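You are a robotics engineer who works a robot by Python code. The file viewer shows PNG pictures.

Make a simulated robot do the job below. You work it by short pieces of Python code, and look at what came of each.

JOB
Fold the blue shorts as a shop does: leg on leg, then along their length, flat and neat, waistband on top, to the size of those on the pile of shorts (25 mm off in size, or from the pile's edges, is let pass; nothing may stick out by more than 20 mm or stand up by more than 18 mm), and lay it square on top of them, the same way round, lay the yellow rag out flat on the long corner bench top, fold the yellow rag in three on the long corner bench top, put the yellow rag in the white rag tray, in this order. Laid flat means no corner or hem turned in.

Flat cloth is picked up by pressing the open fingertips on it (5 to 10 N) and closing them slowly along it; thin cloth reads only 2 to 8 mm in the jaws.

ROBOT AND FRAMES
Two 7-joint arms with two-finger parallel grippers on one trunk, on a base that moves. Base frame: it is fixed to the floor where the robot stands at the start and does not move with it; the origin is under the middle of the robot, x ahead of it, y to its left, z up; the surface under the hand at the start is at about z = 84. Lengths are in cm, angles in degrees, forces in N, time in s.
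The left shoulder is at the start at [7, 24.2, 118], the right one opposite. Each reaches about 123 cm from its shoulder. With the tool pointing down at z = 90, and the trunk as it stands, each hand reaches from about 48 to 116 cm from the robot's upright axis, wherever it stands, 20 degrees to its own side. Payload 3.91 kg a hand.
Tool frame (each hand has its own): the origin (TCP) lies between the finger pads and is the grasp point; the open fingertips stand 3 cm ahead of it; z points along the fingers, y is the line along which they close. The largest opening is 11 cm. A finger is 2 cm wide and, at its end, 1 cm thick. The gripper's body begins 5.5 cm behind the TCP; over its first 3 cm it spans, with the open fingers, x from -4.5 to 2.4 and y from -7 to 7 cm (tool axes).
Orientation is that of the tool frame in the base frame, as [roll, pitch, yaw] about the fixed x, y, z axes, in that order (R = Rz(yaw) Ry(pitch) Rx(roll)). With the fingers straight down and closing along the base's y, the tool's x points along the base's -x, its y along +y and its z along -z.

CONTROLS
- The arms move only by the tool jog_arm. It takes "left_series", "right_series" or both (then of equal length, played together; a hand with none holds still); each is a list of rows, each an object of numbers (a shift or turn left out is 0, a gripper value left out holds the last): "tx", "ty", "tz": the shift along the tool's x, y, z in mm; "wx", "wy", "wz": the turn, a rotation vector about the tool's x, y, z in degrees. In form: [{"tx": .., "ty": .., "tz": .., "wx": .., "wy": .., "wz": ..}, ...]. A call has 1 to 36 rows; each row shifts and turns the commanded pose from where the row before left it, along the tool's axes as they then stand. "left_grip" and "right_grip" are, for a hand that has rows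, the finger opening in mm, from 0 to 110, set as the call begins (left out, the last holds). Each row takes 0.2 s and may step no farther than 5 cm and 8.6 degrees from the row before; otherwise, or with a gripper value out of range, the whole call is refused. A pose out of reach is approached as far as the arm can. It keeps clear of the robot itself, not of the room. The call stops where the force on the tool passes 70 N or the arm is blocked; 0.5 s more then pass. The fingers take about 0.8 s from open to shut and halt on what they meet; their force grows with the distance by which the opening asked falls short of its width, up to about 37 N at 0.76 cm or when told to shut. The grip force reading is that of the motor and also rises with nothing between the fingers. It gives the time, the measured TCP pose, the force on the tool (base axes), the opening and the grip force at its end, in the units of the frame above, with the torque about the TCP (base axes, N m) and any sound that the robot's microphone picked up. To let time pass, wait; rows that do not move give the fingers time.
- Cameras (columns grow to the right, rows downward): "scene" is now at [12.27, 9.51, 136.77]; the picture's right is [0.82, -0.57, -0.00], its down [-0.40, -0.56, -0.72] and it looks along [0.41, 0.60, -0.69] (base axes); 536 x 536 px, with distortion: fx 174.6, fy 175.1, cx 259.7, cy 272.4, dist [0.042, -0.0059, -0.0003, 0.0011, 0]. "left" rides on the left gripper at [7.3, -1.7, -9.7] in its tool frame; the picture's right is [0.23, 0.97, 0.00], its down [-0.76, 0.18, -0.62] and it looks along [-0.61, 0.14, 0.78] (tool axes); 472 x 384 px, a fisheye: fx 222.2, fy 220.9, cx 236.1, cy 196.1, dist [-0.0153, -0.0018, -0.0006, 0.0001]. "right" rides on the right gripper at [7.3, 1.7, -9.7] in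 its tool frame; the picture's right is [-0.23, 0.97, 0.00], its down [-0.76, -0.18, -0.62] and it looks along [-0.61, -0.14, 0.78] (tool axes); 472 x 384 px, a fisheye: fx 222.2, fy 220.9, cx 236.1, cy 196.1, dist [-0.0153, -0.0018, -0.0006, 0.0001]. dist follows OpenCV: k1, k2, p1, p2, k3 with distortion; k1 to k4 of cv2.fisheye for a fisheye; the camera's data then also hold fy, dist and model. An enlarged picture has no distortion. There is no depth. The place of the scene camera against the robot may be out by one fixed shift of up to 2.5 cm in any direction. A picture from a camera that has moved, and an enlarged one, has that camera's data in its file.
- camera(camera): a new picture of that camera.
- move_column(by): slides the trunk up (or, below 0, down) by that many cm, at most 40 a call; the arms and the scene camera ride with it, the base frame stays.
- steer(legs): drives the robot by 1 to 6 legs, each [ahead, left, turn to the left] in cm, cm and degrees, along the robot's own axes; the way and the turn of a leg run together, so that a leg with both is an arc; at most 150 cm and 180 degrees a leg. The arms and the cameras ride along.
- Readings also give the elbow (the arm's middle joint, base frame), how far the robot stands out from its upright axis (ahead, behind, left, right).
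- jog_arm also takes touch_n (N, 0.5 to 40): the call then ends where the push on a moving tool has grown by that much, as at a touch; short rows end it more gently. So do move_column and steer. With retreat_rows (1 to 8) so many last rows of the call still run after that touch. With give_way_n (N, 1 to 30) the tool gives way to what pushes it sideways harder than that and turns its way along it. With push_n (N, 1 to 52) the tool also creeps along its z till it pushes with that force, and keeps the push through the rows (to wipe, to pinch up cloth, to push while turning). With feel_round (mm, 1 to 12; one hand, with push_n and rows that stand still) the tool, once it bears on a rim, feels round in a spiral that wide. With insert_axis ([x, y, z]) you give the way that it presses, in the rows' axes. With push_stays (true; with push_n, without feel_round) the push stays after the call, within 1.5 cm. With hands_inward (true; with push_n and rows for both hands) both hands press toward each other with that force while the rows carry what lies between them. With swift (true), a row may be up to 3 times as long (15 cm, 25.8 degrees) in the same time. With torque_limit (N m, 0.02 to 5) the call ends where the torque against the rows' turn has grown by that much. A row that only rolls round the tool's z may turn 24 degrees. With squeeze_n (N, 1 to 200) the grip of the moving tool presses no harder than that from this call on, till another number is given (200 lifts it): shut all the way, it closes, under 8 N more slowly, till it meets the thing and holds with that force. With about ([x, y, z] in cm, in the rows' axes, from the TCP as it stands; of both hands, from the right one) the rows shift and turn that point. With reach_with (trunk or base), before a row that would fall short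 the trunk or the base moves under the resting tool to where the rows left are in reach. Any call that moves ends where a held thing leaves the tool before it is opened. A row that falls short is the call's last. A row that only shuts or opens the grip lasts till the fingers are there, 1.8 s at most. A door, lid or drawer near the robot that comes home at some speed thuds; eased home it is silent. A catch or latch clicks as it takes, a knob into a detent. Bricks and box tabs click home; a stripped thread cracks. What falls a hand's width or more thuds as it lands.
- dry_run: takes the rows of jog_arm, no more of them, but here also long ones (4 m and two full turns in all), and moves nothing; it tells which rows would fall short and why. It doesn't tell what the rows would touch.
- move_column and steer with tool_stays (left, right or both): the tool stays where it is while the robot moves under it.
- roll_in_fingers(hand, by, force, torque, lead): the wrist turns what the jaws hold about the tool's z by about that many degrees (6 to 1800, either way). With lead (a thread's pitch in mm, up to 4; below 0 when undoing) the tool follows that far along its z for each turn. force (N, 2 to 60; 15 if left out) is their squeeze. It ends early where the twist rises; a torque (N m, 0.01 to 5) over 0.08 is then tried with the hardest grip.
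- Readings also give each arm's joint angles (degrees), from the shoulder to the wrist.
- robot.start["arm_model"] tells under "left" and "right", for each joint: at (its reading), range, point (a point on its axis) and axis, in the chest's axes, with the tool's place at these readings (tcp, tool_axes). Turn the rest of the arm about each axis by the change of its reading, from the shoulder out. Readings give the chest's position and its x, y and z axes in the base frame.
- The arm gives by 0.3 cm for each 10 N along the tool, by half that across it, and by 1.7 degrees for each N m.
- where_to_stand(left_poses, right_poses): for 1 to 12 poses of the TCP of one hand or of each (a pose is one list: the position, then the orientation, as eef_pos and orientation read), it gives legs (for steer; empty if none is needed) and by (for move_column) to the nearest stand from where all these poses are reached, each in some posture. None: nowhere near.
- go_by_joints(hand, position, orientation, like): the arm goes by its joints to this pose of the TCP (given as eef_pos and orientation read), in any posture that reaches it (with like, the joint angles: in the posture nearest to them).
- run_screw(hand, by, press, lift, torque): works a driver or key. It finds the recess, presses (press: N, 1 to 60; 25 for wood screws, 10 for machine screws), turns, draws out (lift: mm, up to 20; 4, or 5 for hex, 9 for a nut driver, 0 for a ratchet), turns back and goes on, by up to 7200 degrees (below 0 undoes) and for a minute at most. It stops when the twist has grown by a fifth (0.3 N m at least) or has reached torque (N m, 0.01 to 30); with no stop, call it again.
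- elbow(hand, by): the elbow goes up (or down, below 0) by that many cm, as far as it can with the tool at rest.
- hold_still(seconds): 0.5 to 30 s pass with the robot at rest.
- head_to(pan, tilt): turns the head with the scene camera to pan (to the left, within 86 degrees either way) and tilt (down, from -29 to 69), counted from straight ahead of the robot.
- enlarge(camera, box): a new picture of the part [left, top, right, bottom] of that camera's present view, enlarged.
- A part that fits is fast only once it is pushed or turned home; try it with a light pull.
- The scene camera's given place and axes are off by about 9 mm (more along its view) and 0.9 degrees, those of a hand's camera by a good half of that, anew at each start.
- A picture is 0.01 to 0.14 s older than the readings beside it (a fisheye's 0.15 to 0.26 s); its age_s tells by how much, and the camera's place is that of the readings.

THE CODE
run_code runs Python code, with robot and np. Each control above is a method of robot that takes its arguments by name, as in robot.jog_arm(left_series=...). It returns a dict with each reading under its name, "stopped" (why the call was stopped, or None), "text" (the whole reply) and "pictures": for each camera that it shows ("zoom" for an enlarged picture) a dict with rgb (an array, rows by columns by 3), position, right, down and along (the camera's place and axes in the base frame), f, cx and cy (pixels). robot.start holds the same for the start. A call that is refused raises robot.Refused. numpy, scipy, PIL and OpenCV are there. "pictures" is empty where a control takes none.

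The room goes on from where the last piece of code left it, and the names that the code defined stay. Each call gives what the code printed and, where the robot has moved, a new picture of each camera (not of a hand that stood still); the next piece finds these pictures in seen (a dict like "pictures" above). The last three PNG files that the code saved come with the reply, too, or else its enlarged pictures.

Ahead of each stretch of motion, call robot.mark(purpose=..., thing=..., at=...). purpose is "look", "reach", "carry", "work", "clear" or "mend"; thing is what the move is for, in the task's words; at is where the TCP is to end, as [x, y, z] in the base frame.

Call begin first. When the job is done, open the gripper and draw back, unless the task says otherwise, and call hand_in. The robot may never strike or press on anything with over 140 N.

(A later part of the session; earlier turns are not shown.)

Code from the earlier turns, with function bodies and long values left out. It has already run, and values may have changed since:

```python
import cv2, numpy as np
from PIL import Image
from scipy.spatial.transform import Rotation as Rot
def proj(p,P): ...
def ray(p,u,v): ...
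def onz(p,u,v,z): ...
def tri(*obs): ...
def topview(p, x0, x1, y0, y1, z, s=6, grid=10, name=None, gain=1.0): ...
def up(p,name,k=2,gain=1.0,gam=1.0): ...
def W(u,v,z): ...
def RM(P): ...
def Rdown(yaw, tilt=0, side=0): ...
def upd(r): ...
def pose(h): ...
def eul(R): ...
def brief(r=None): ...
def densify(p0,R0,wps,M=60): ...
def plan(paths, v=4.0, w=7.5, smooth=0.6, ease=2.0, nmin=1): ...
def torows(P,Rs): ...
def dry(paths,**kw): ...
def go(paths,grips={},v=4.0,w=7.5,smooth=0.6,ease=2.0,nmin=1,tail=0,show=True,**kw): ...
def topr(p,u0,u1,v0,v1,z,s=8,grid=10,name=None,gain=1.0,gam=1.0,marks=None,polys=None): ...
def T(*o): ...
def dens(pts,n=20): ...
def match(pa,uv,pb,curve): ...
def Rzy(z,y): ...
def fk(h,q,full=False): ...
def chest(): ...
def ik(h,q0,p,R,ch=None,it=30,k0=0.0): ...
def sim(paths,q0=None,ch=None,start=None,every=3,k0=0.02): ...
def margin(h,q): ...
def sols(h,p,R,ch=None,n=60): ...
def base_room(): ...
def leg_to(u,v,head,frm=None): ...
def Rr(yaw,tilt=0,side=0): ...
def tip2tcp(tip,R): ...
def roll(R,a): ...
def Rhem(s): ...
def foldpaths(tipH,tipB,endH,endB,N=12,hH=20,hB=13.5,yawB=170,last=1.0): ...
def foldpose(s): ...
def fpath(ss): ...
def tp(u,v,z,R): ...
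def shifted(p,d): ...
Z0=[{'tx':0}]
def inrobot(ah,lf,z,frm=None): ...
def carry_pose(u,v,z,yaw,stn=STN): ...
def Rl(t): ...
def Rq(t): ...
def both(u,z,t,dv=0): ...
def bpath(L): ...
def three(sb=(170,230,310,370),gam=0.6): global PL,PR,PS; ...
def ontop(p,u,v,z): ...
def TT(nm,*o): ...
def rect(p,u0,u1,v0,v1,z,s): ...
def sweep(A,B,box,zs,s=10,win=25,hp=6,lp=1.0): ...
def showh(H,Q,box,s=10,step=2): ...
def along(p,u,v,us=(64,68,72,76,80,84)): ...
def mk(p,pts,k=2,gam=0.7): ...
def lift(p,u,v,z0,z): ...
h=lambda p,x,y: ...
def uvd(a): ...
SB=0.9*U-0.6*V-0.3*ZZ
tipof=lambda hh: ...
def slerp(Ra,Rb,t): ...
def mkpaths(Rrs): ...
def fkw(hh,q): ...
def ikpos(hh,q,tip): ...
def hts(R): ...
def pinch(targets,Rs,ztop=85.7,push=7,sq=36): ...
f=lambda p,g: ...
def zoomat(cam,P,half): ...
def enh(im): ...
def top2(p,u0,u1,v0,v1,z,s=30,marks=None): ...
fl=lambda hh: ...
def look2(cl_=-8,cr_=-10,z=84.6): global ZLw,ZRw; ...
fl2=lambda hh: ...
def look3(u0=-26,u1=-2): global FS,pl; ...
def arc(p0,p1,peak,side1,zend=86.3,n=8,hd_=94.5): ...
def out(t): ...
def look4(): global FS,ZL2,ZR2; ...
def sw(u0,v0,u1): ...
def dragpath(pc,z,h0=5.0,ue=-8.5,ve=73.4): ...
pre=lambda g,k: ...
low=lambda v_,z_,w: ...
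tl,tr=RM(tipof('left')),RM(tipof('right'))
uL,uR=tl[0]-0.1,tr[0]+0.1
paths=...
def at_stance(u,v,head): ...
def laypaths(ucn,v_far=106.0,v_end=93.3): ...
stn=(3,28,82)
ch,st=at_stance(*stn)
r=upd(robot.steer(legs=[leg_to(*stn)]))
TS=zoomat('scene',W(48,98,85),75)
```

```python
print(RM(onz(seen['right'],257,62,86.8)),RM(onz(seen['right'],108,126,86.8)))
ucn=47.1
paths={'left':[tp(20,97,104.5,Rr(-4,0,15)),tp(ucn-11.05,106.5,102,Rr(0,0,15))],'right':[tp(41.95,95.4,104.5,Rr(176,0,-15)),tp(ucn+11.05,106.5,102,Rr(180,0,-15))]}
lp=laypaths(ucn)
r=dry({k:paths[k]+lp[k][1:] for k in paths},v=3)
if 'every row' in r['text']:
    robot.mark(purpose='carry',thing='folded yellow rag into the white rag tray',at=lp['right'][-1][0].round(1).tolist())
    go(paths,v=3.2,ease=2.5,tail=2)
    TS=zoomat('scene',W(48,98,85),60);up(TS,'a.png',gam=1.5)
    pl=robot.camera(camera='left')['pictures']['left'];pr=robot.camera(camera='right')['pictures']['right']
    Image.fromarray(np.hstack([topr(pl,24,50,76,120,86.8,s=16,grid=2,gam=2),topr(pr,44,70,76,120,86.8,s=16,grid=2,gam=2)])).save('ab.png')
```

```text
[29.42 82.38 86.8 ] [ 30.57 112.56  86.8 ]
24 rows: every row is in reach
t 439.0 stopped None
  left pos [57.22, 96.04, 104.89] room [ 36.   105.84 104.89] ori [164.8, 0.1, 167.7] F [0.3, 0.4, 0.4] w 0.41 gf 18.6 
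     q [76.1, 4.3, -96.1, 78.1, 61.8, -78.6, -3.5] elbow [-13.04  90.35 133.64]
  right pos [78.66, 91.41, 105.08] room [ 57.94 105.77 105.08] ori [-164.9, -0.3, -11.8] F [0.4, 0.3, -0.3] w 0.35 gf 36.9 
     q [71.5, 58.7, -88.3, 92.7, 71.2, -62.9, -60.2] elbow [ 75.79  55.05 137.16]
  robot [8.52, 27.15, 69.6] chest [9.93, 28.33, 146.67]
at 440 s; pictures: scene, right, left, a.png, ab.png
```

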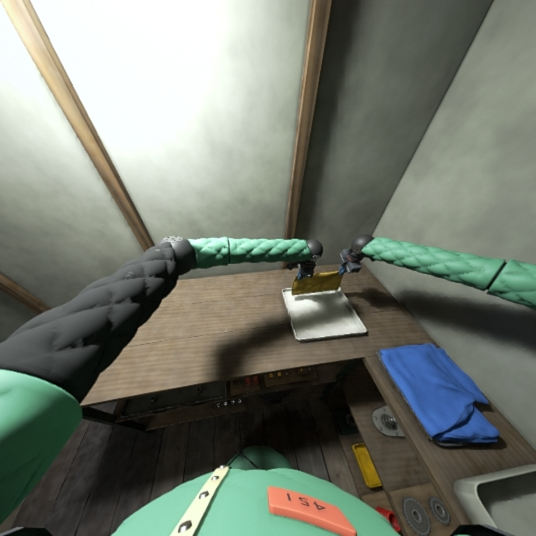

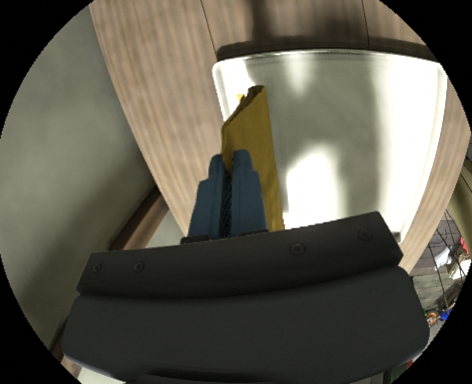

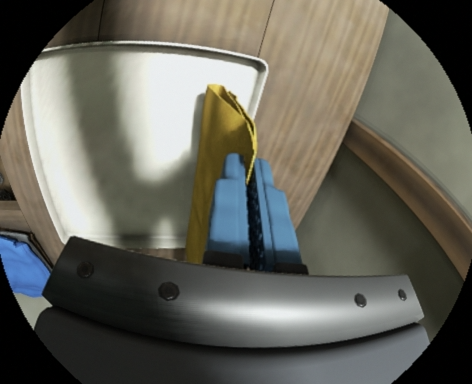

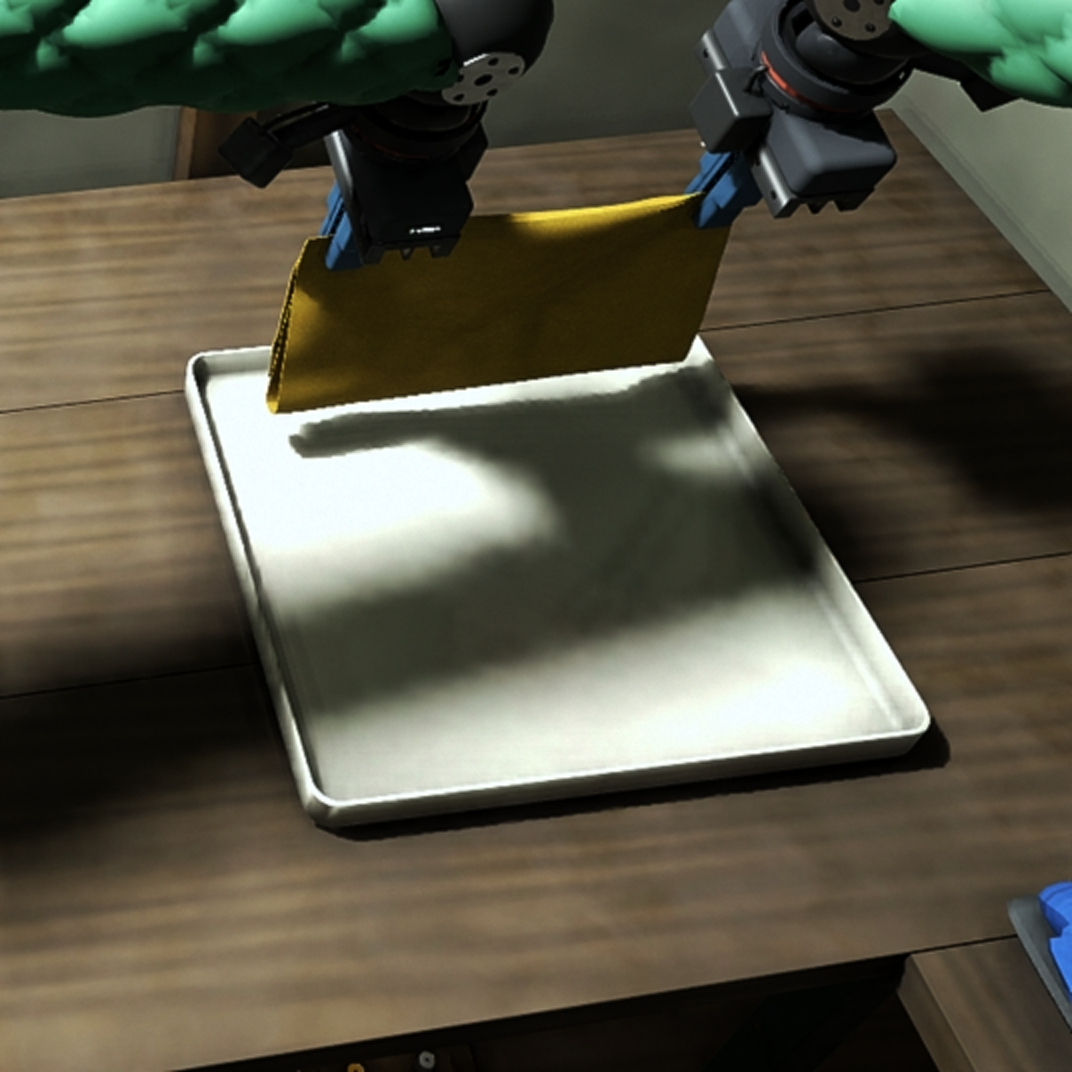

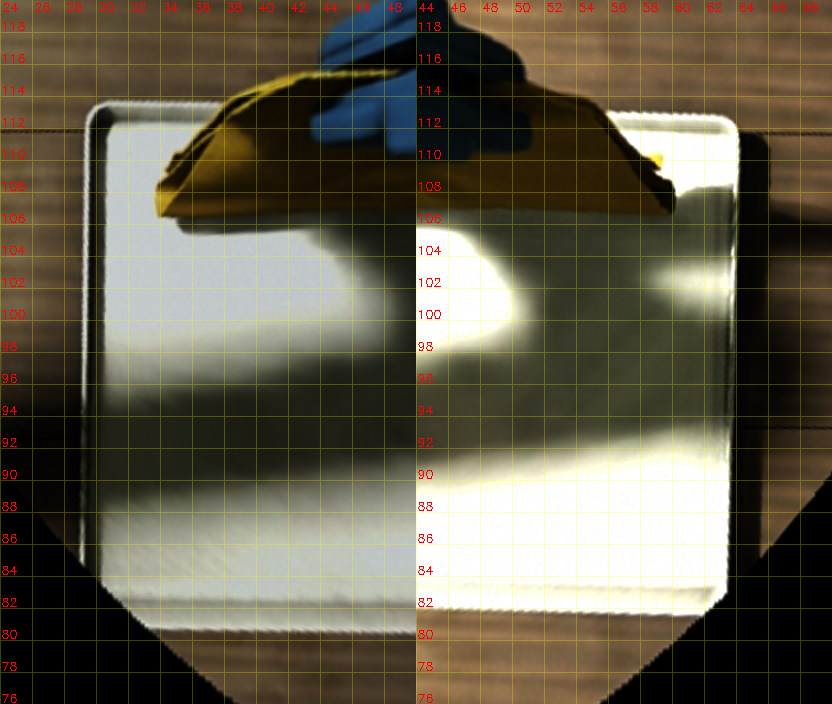

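```python
ucn=46.8
wp=[(106.2,98.8,17),(103,95,22),(97.5,89.8,30),(92.4,86.1,36)]
paths={'left':[tp(ucn-11.05,v_,z_,Rr(-0.5,0,s)) for v_,z_,s in wp],'right':[tp(ucn+11.05,v_-0.2,z_,Rr(179.5,0,-s)) for v_,z_,s in wp]}
r=dry(paths,v=1.8)
if 'every row' in r['text']:
    go(paths,v=1.8,w=5,ease=1.5,tail=2)
    TS=zoomat('scene',W(47,97,85),45);up(TS,'a.png',gam=1.1)
    ZL=zoomat('left',W(35,96,85),90);ZR=zoomat('right',W(59,96,85),90)
    Image.fromarray(np.hstack([mk(ZL,[],k=1.5,gam=1),mk(ZR,[],k=1.5,gam=1)])).save('ab.png')
```

```text
15 rows: every row is in reach
t 443.1 stopped None
  left pos [53.77, 80.98, 88.65] room [35.76 90.39 88.65] ori [144.1, -0.1, 167.5] F [0.6, 0.6, 0.1] w 0.42 gf 18.4 
     q [66.6, 0.8, -111.5, 88.2, 30.1, -81.2, 23.7] elbow [-10.76  87.   123.55]
  right pos [75.36, 76.25, 88.44] room [57.86 90.25 88.44] ori [-143.8, 0.0, -12.5] F [0.7, 0.2, 2.7] w 0.36 gf 37.1 
     q [47.8, 68.7, -87.1, 105.3, 25.2, -35.1, -27.4] elbow [ 79.17  41.7  131.02]
  robot [8.52, 27.15, 69.6] chest [9.71, 27.84, 146.51]
at 443 s; pictures: scene, right, left, a.png, ab.png
```

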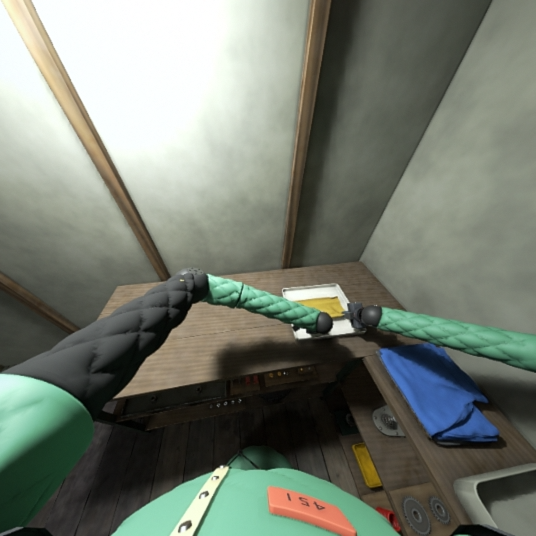

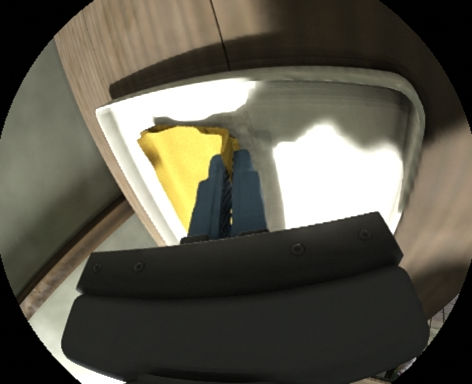

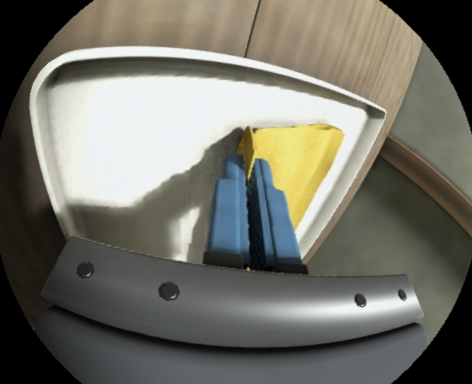

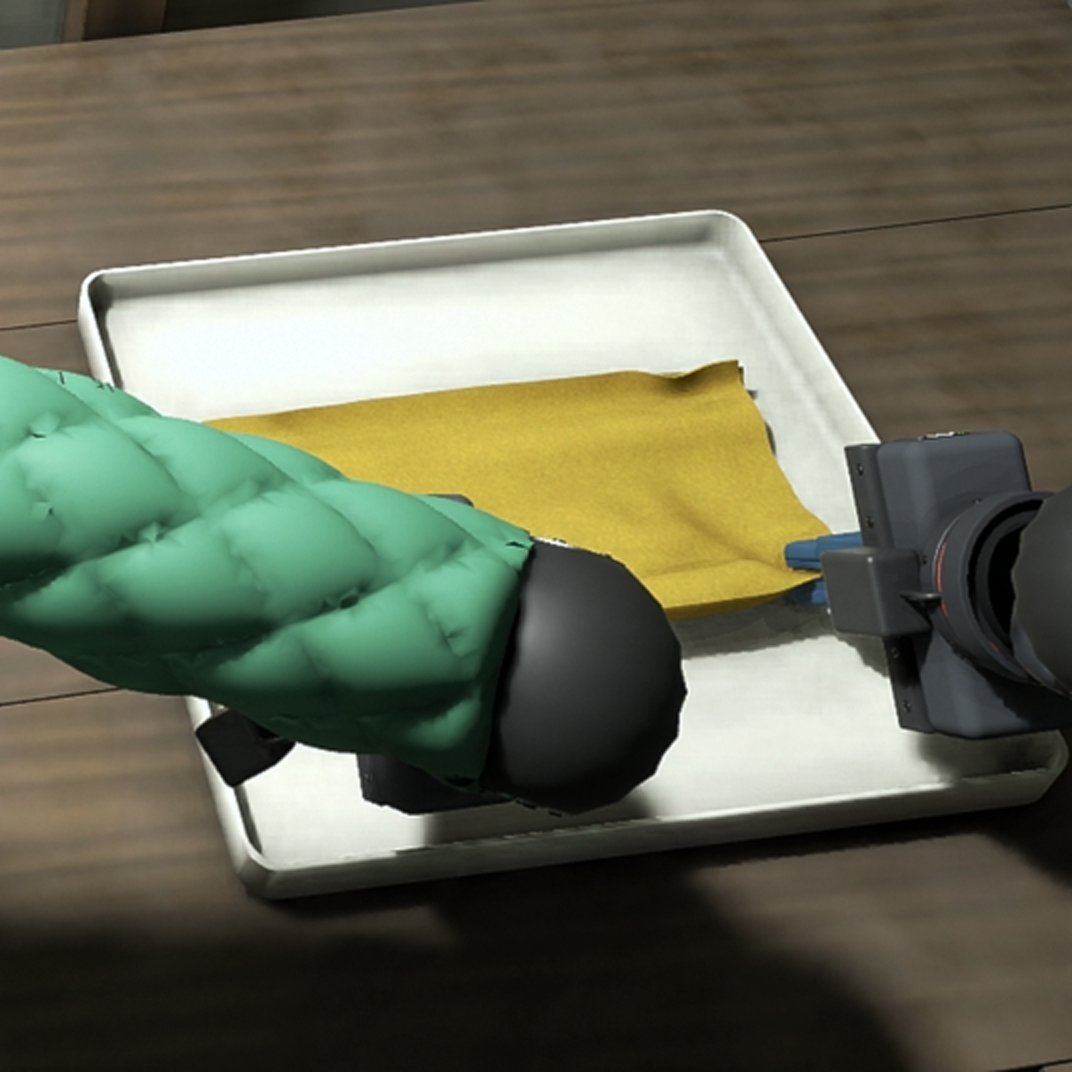

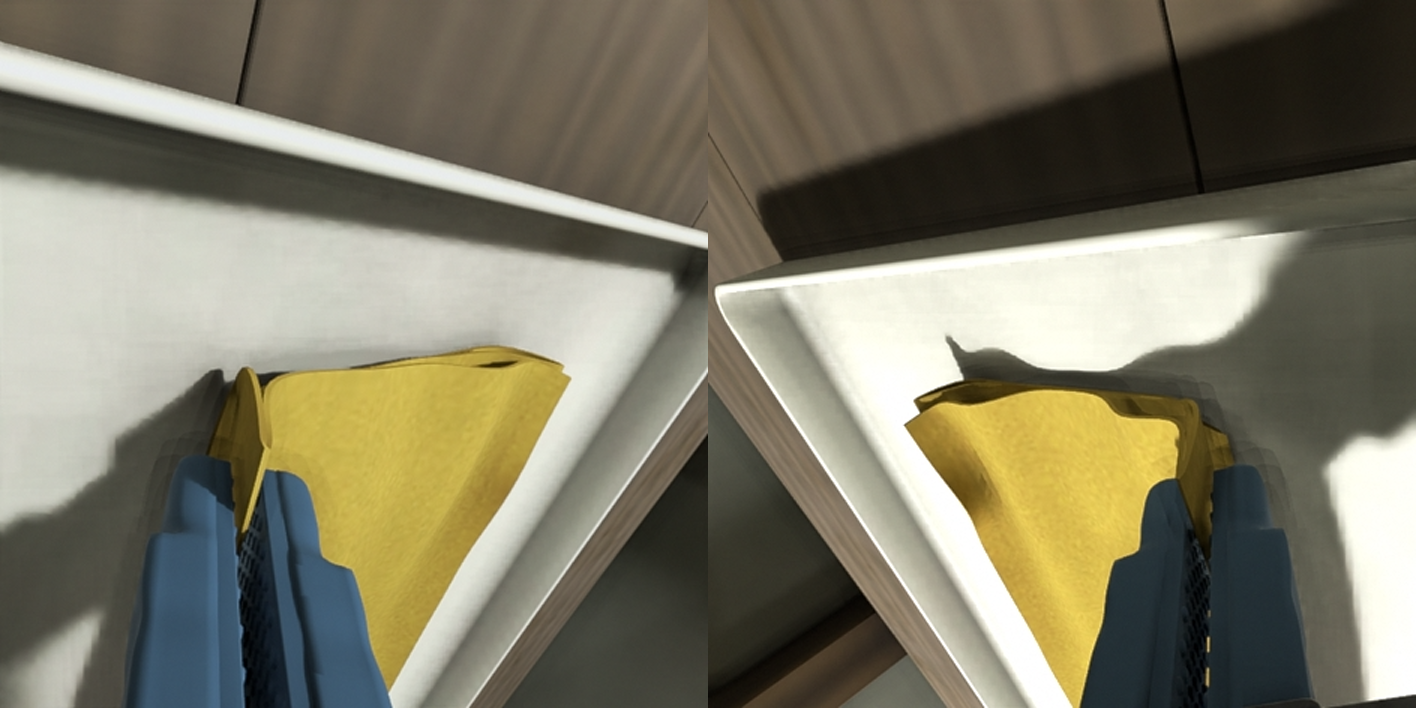

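```python
TSs=shifted(TS,SB)
print(T(h(TSs,738,361),(ZR,(905-708)/1.5,424/1.5)))
for z in (85,85.5,86): print(z,RM(onz(TSs,738/2,361/2,z)),RM(onz(TSs,205/2,421/2,z)),RM(onz(ZL,571/1.5,377/1.5,z)),RM(onz(ZR,(905-708)/1.5,424/1.5,z)))
print(RM(tipof('left')),RM(tipof('right')))
topr(TSs,24,70,76,118,85.3,s=18,grid=2,gam=1.3,name='top.png');
```

```text
(array([ 59.78, 102.99,  87.08]), [0.18, 0.18])
85 [ 61.38 104.68  85.  ] [ 34.45 104.91  85.  ] [ 34.49 109.78  85.  ] [ 58.45 107.53  85.  ]
85.5 [ 61.04 104.31  85.5 ] [ 34.28 104.54  85.5 ] [ 34.2  108.52  85.5 ] [ 58.77 106.34  85.5 ]
86 [ 60.71 103.94  86.  ] [ 34.11 104.16  86.  ] [ 33.91 107.26  86.  ] [ 59.08 105.16  86.  ]
[35.77 92.15 86.22] [57.88 92.02 86.02]
at 443 s; pictures: top.png
```

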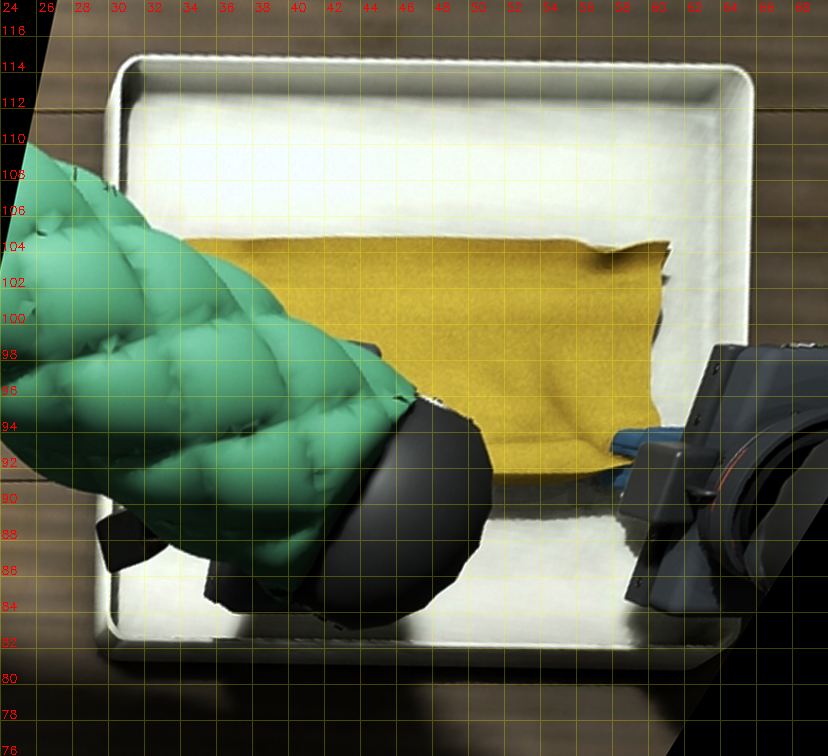

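```python
wp=[(91.3,87.8,38),(89.6,87.7,40),(88.7,86.7,40)]
paths={'left':[tp(ucn-11.1,v_,z_,Rr(-0.5,0,s)) for v_,z_,s in wp],'right':[tp(ucn+11.1,v_-0.2,z_,Rr(179.5,0,-s)) for v_,z_,s in wp]}
go(paths,v=0.9,w=5,ease=1,smooth=0.3,tail=2)
TS=zoomat('scene',W(47,97,85),45);up(TS,'a.png',gam=1.1)
ZL=zoomat('left',W(35,93,85),90);ZR=zoomat('right',W(59,93,85),90)
Image.fromarray(np.hstack([mk(ZL,[],k=1.5,gam=1),mk(ZR,[],k=1.5,gam=1)])).save('ab.png')
```

```text
t 445.0 stopped None
  left pos [52.9, 77.57, 89.03] room [35.62 86.87 89.03] ori [140.3, 0.2, 167.9] F [0.6, 0.5, 0.8] w 0.39 gf 17.7 
     q [66.2, -0.2, -113.5, 91.5, 26.1, -85.8, 28.3] elbow [ -9.79  86.55 123.46]
  right pos [74.61, 72.79, 89.01] room [57.85 86.71 89.01] ori [-140.4, 0.4, -12.4] F [-0.2, -0.1, -0.2] w 0.37 gf 36.6 
     q [42.5, 71.9, -84.2, 109.2, 14.9, -33.6, -19.5] elbow [ 79.76  38.42 132.09]
  robot [8.52, 27.15, 69.6] chest [9.79, 27.89, 146.55]
at 445 s; pictures: scene, right, left, a.png, ab.png
```

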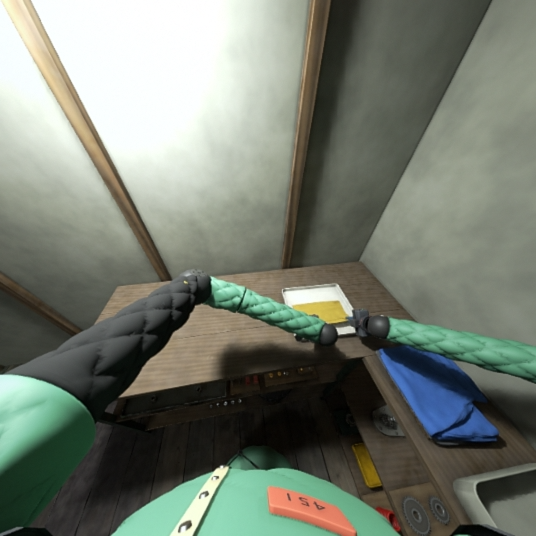

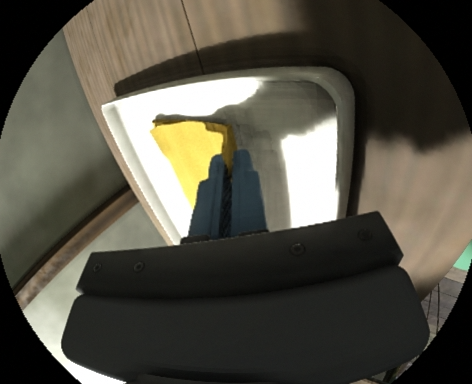

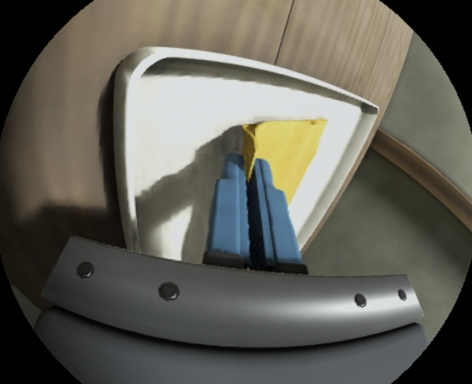

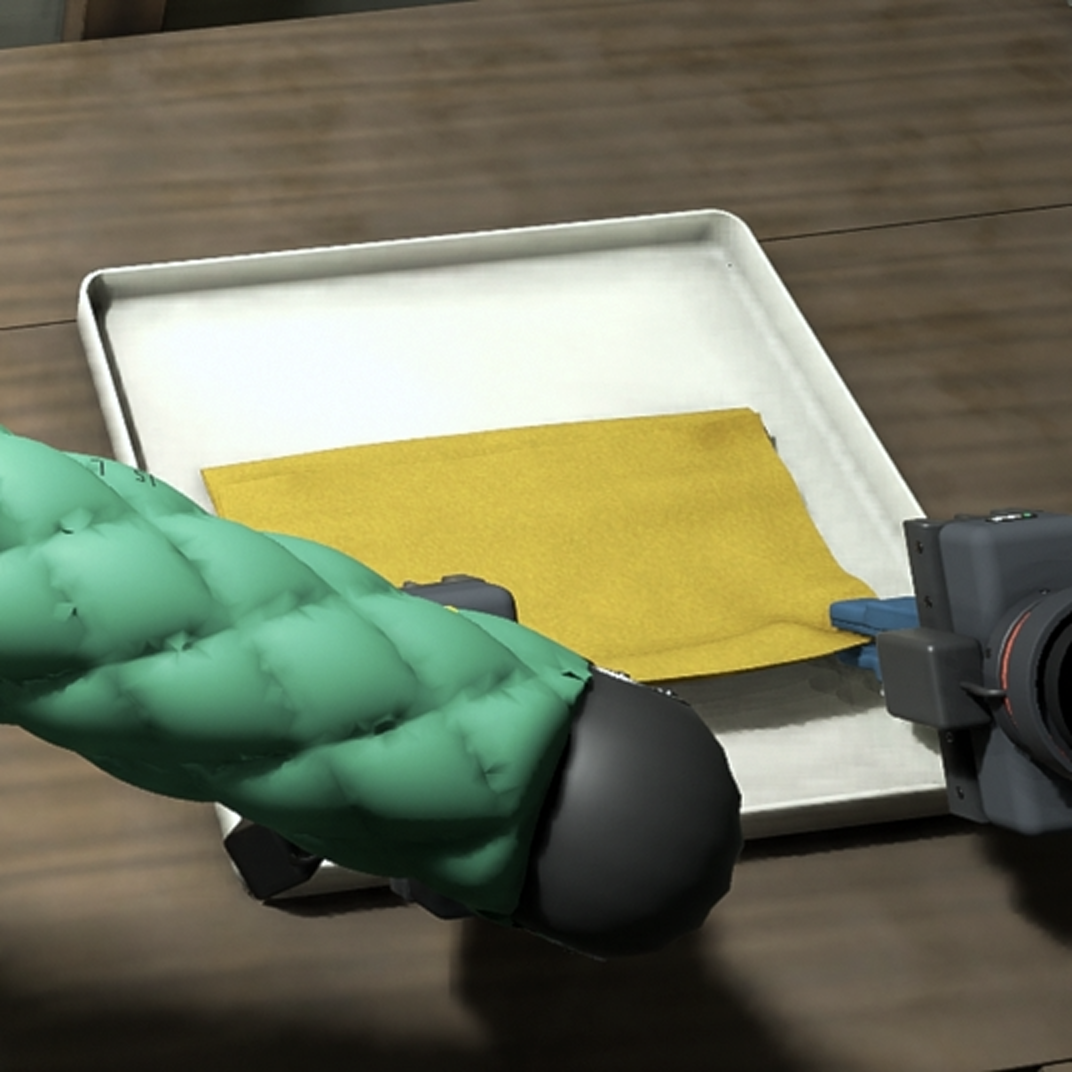

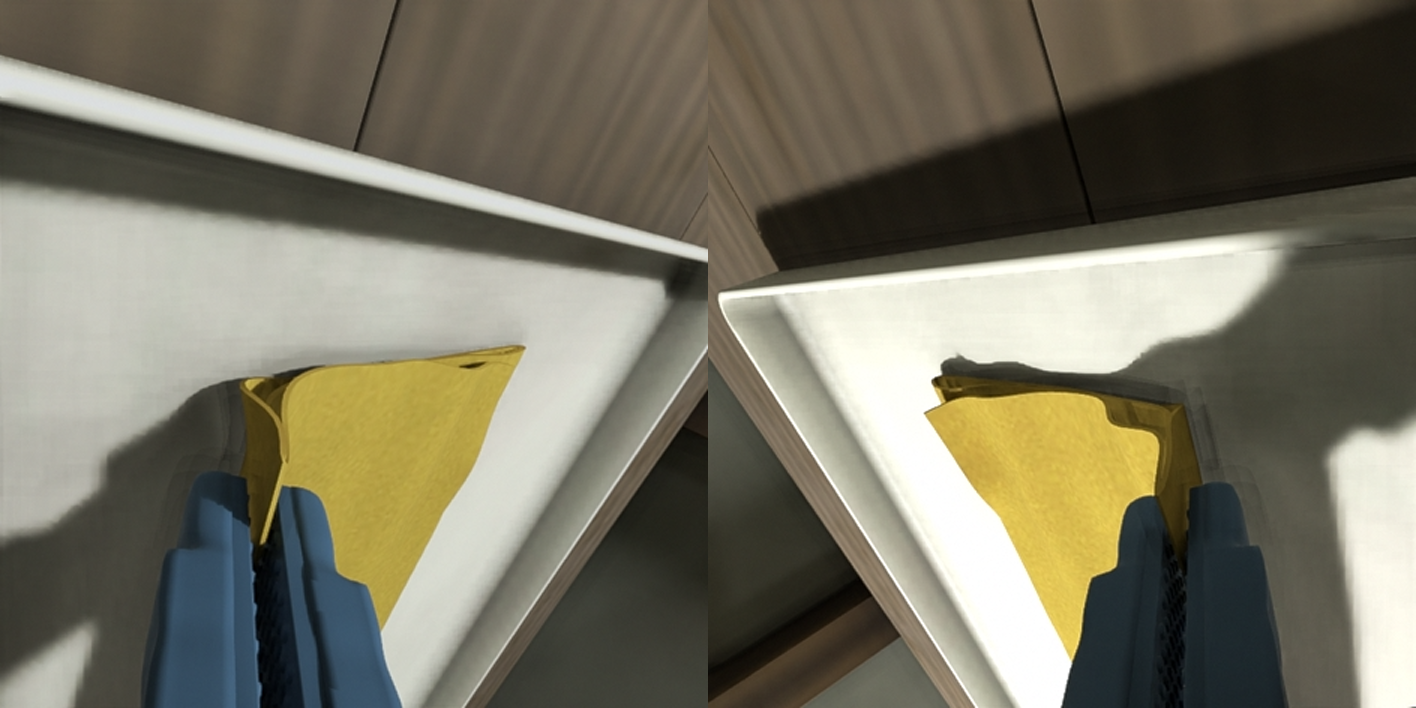

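```python
tl,tr=RM(tipof('left')),RM(tipof('right'))
robot.mark(purpose='clear',thing='folded yellow rag',at=tp(56,76,106,Rr(150,0,-10))[0].round(1).tolist())
paths={'left':[tp(tl[0],tl[1]-2.5,tl[2]+1.2,Rr(-0.5,0,40)),tp(tl[0]-0.5,tl[1]-4.5,tl[2]+5,Rr(0,0,33)),tp(29,83,98,Rr(12,0,18)),tp(20,82,106,Rr(25,0,8))],
       'right':[tp(tr[0],tr[1]-2.5,tr[2]+1.2,Rr(179.5,0,-40)),tp(tr[0],tr[1]-4.5,tr[2]+5,Rr(179,0,-33)),tp(57.5,80,98,Rr(165,0,-20)),tp(56,76,106,Rr(150,0,-10))]}
r=dry(paths,v=3);sim({'right':paths['right']})
if 'every row' in r['text']:
    upd(robot.jog_arm(left_series=Z0*2,right_series=Z0*2,left_grip=22,right_grip=22))
    go(paths,v=3,w=6,ease=3,smooth=0.4,tail=3)
    TS=zoomat('scene',W(47,97,85),45);up(TS,'a.png',gam=1.1)
    topr(shifted(TS,SB),24,70,76,118,85.3,s=18,grid=2,gam=1.3,name='top.png');
```

```text
12 rows: every row is in reach
right 0.0 err 0.0 [ 43.  71. -84. 108.  16. -34. -21.] elbow [ 80.  39. 131.] wrist [ 58.  75. 104.]
right 1.0 err 0.0 [ 40.  74. -83. 112.  14. -35. -19.] elbow [ 81.  37. 132.] wrist [ 58.  72. 105.]
right 2.0 err 0.0 [ 45.  77. -83. 116.  29. -40. -30.] elbow [ 82.  36. 135.] wrist [ 58.  72. 110.]
right 3.0 err 0.0 [ 49.  79. -80. 123.  47. -59. -27.] elbow [ 82.  35. 138.] wrist [ 56.  73. 119.]
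right 4.0 err 0.0 [ 54.  82. -76. 129.  62. -74. -17.] elbow [ 83.  34. 140.] wrist [ 54.  73. 128.]
t 449.1 stopped None
  left pos [36.82, 75.49, 109.15] room [ 20.32  81.5  109.15] ori [171.8, 0.0, -167.4] F [-0.4, -0.4, 0.7] w 2.19 gf 0.0 
     q [67.2, 20.0, -89.5, 118.3, 60.8, -98.7, 39.5] elbow [-28.06  88.41 126.48]
  right pos [70.1, 62.23, 109.1] room [ 55.63  75.44 109.1 ] ori [-169.7, -0.2, -42.3] F [0.0, -0.5, -0.2] w 2.17 gf 0.0 
     q [55.7, 83.2, -78.1, 130.0, 61.7, -72.7, -16.4] elbow [ 82.03  32.89 141.9 ]
  robot [8.52, 27.15, 69.6] chest [9.52, 27.9, 146.72]
at 449 s; pictures: scene, right, left, a.png, top.png
```

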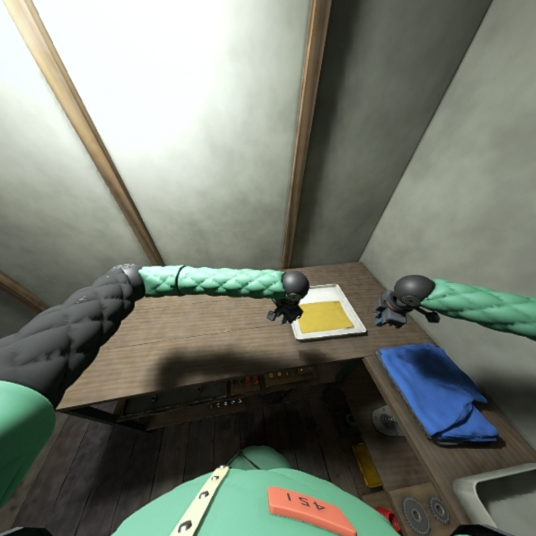

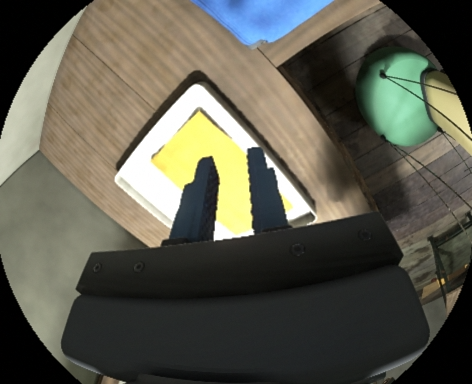

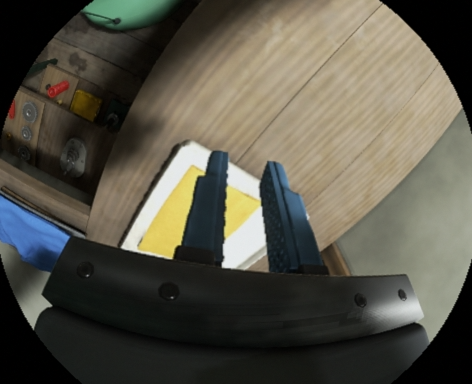

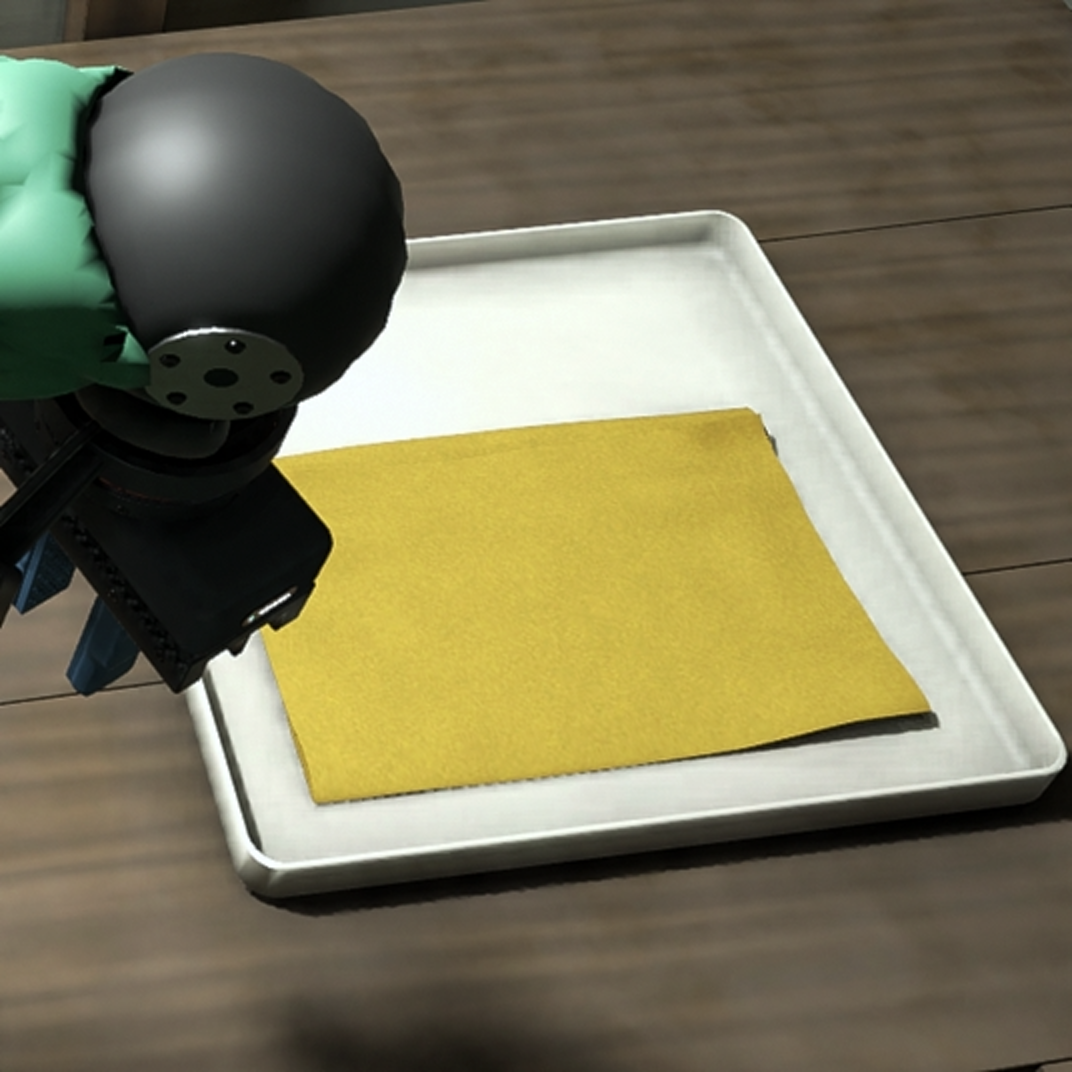

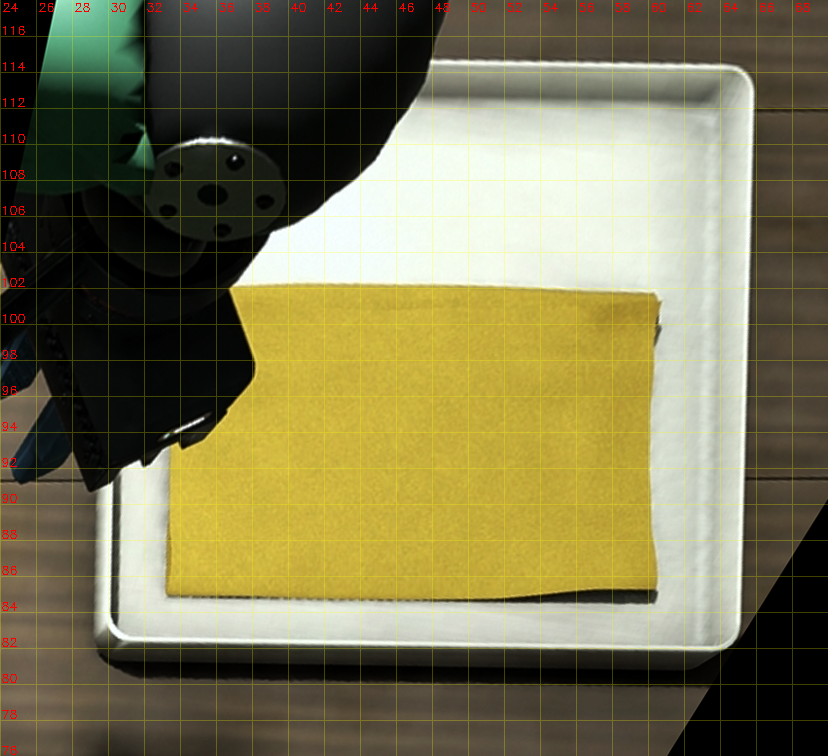

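```python
robot.mark(purpose='clear',thing='folded yellow rag',at=tp(46,68,110,Rr(135,0,-5))[0].round(1).tolist())
paths={'left':[tp(8,78,110,Rr(40,0,4))],'right':[tp(46,68,110,Rr(135,0,-5))]}
r=dry(paths)
if 'every row' in r['text']: go(paths,grips={'left':90,'right':90},v=3,ease=1.5,tail=2)
TS=zoomat('scene',W(47,97,85),45);up(TS,'a.png',gam=1.1)
PS_=zoomat('scene',W(75,57,88),68);up(PS_,'b.png',gam=0.8)
topr(shifted(PS_,SB),54,96,34,80,88.8,s=16,grid=2,gam=0.8,name='top.png',polys=[[(61.4,41.6),(88.4,41.6),(88.4,72.4),(61.4,72.4)]]);
```

```text
6 rows: every row is in reach
t 451.9 stopped None
  left pos [24.25, 74.59, 113.04] room [  8.21  78.   113.04] ori [176.0, 0.0, -151.6] F [-0.1, -0.4, 0.0] w 8.99 gf 0.0 
     q [65.0, 33.3, -84.2, 131.8, 66.1, -100.7, 54.2] elbow [-40.33  84.66 126.93]
  right pos [59.02, 56.82, 112.85] room [ 45.92  67.85 112.85] ori [-175.2, 0.3, -57.0] F [0.2, 0.4, 0.5] w 9.05 gf 0.0 
     q [58.7, 82.0, -80.1, 142.6, 65.2, -81.3, 9.6] elbow [ 81.85  34.26 141.42]
  robot [8.52, 27.15, 69.6] chest [9.37, 27.84, 146.54]
at 452 s; pictures: scene, right, left, a.png, b.png, top.png
```

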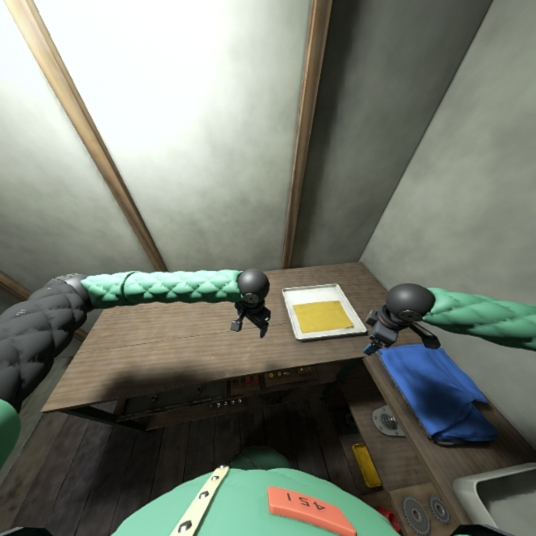

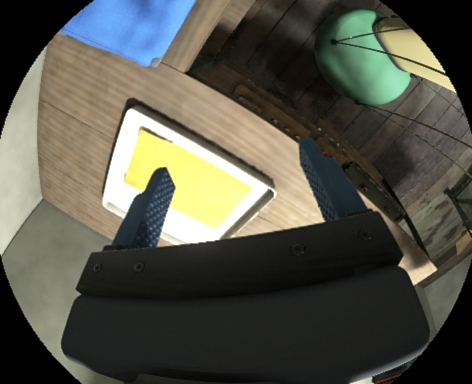

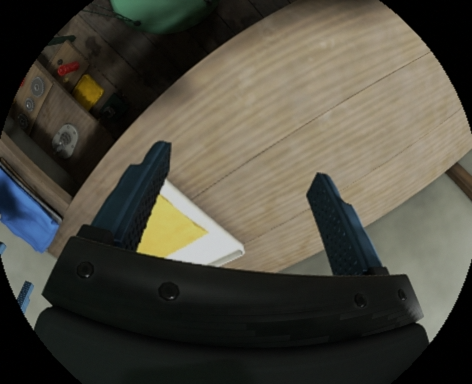

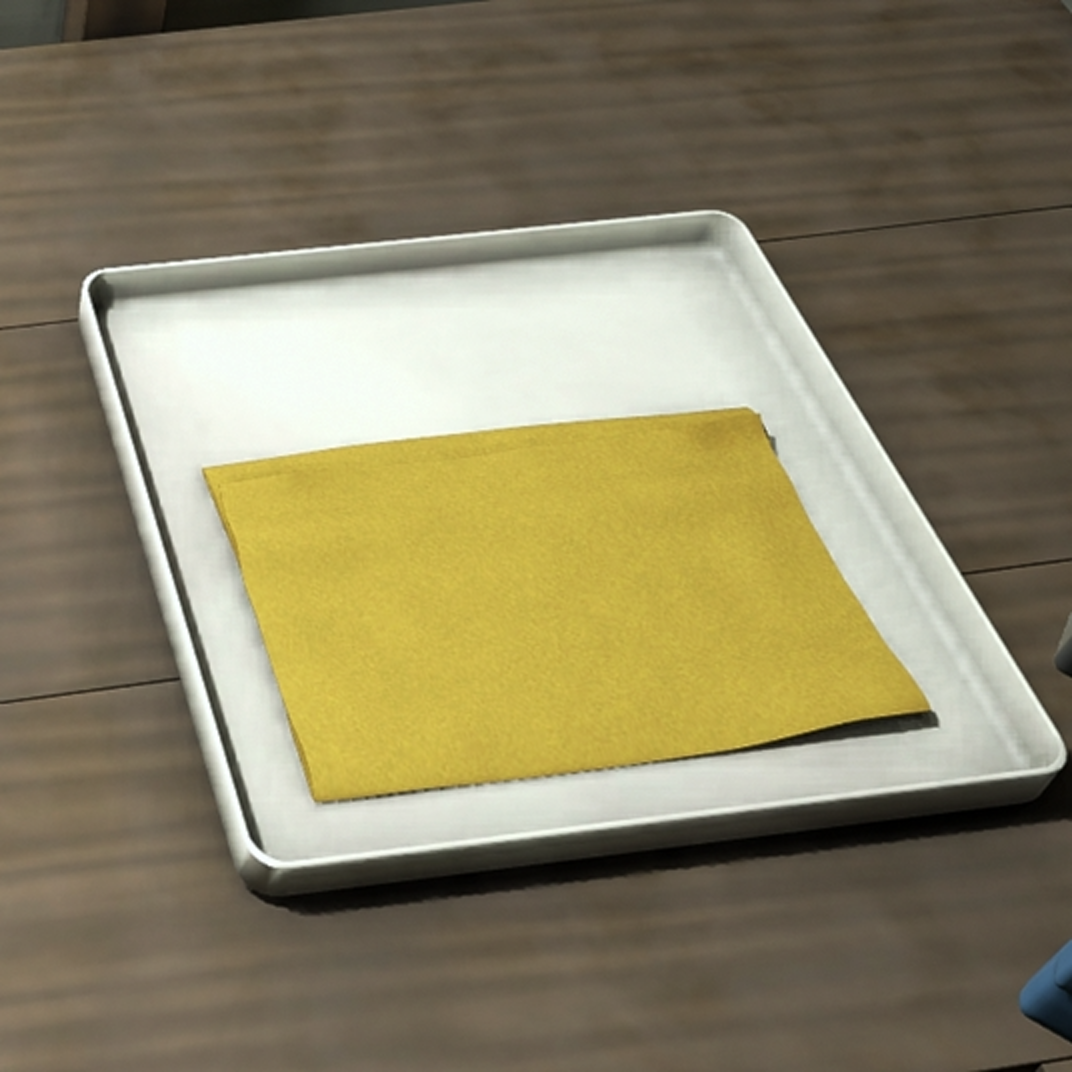

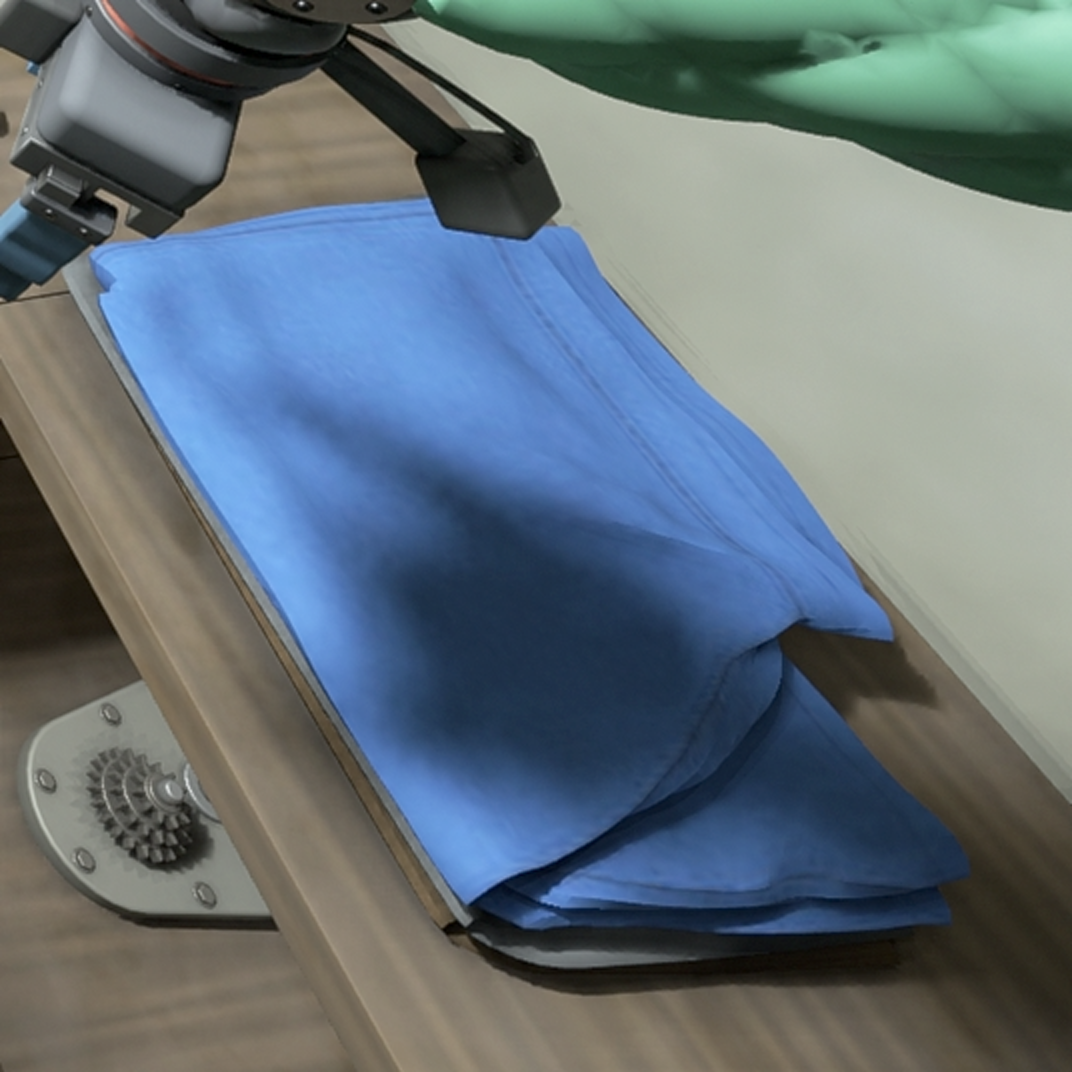

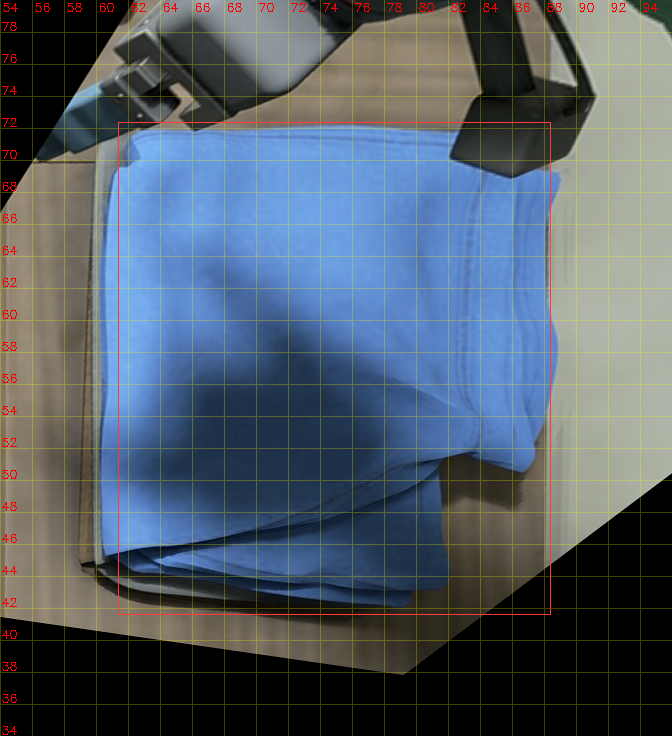

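Request:
hand_in()

```text
Handed in.
```

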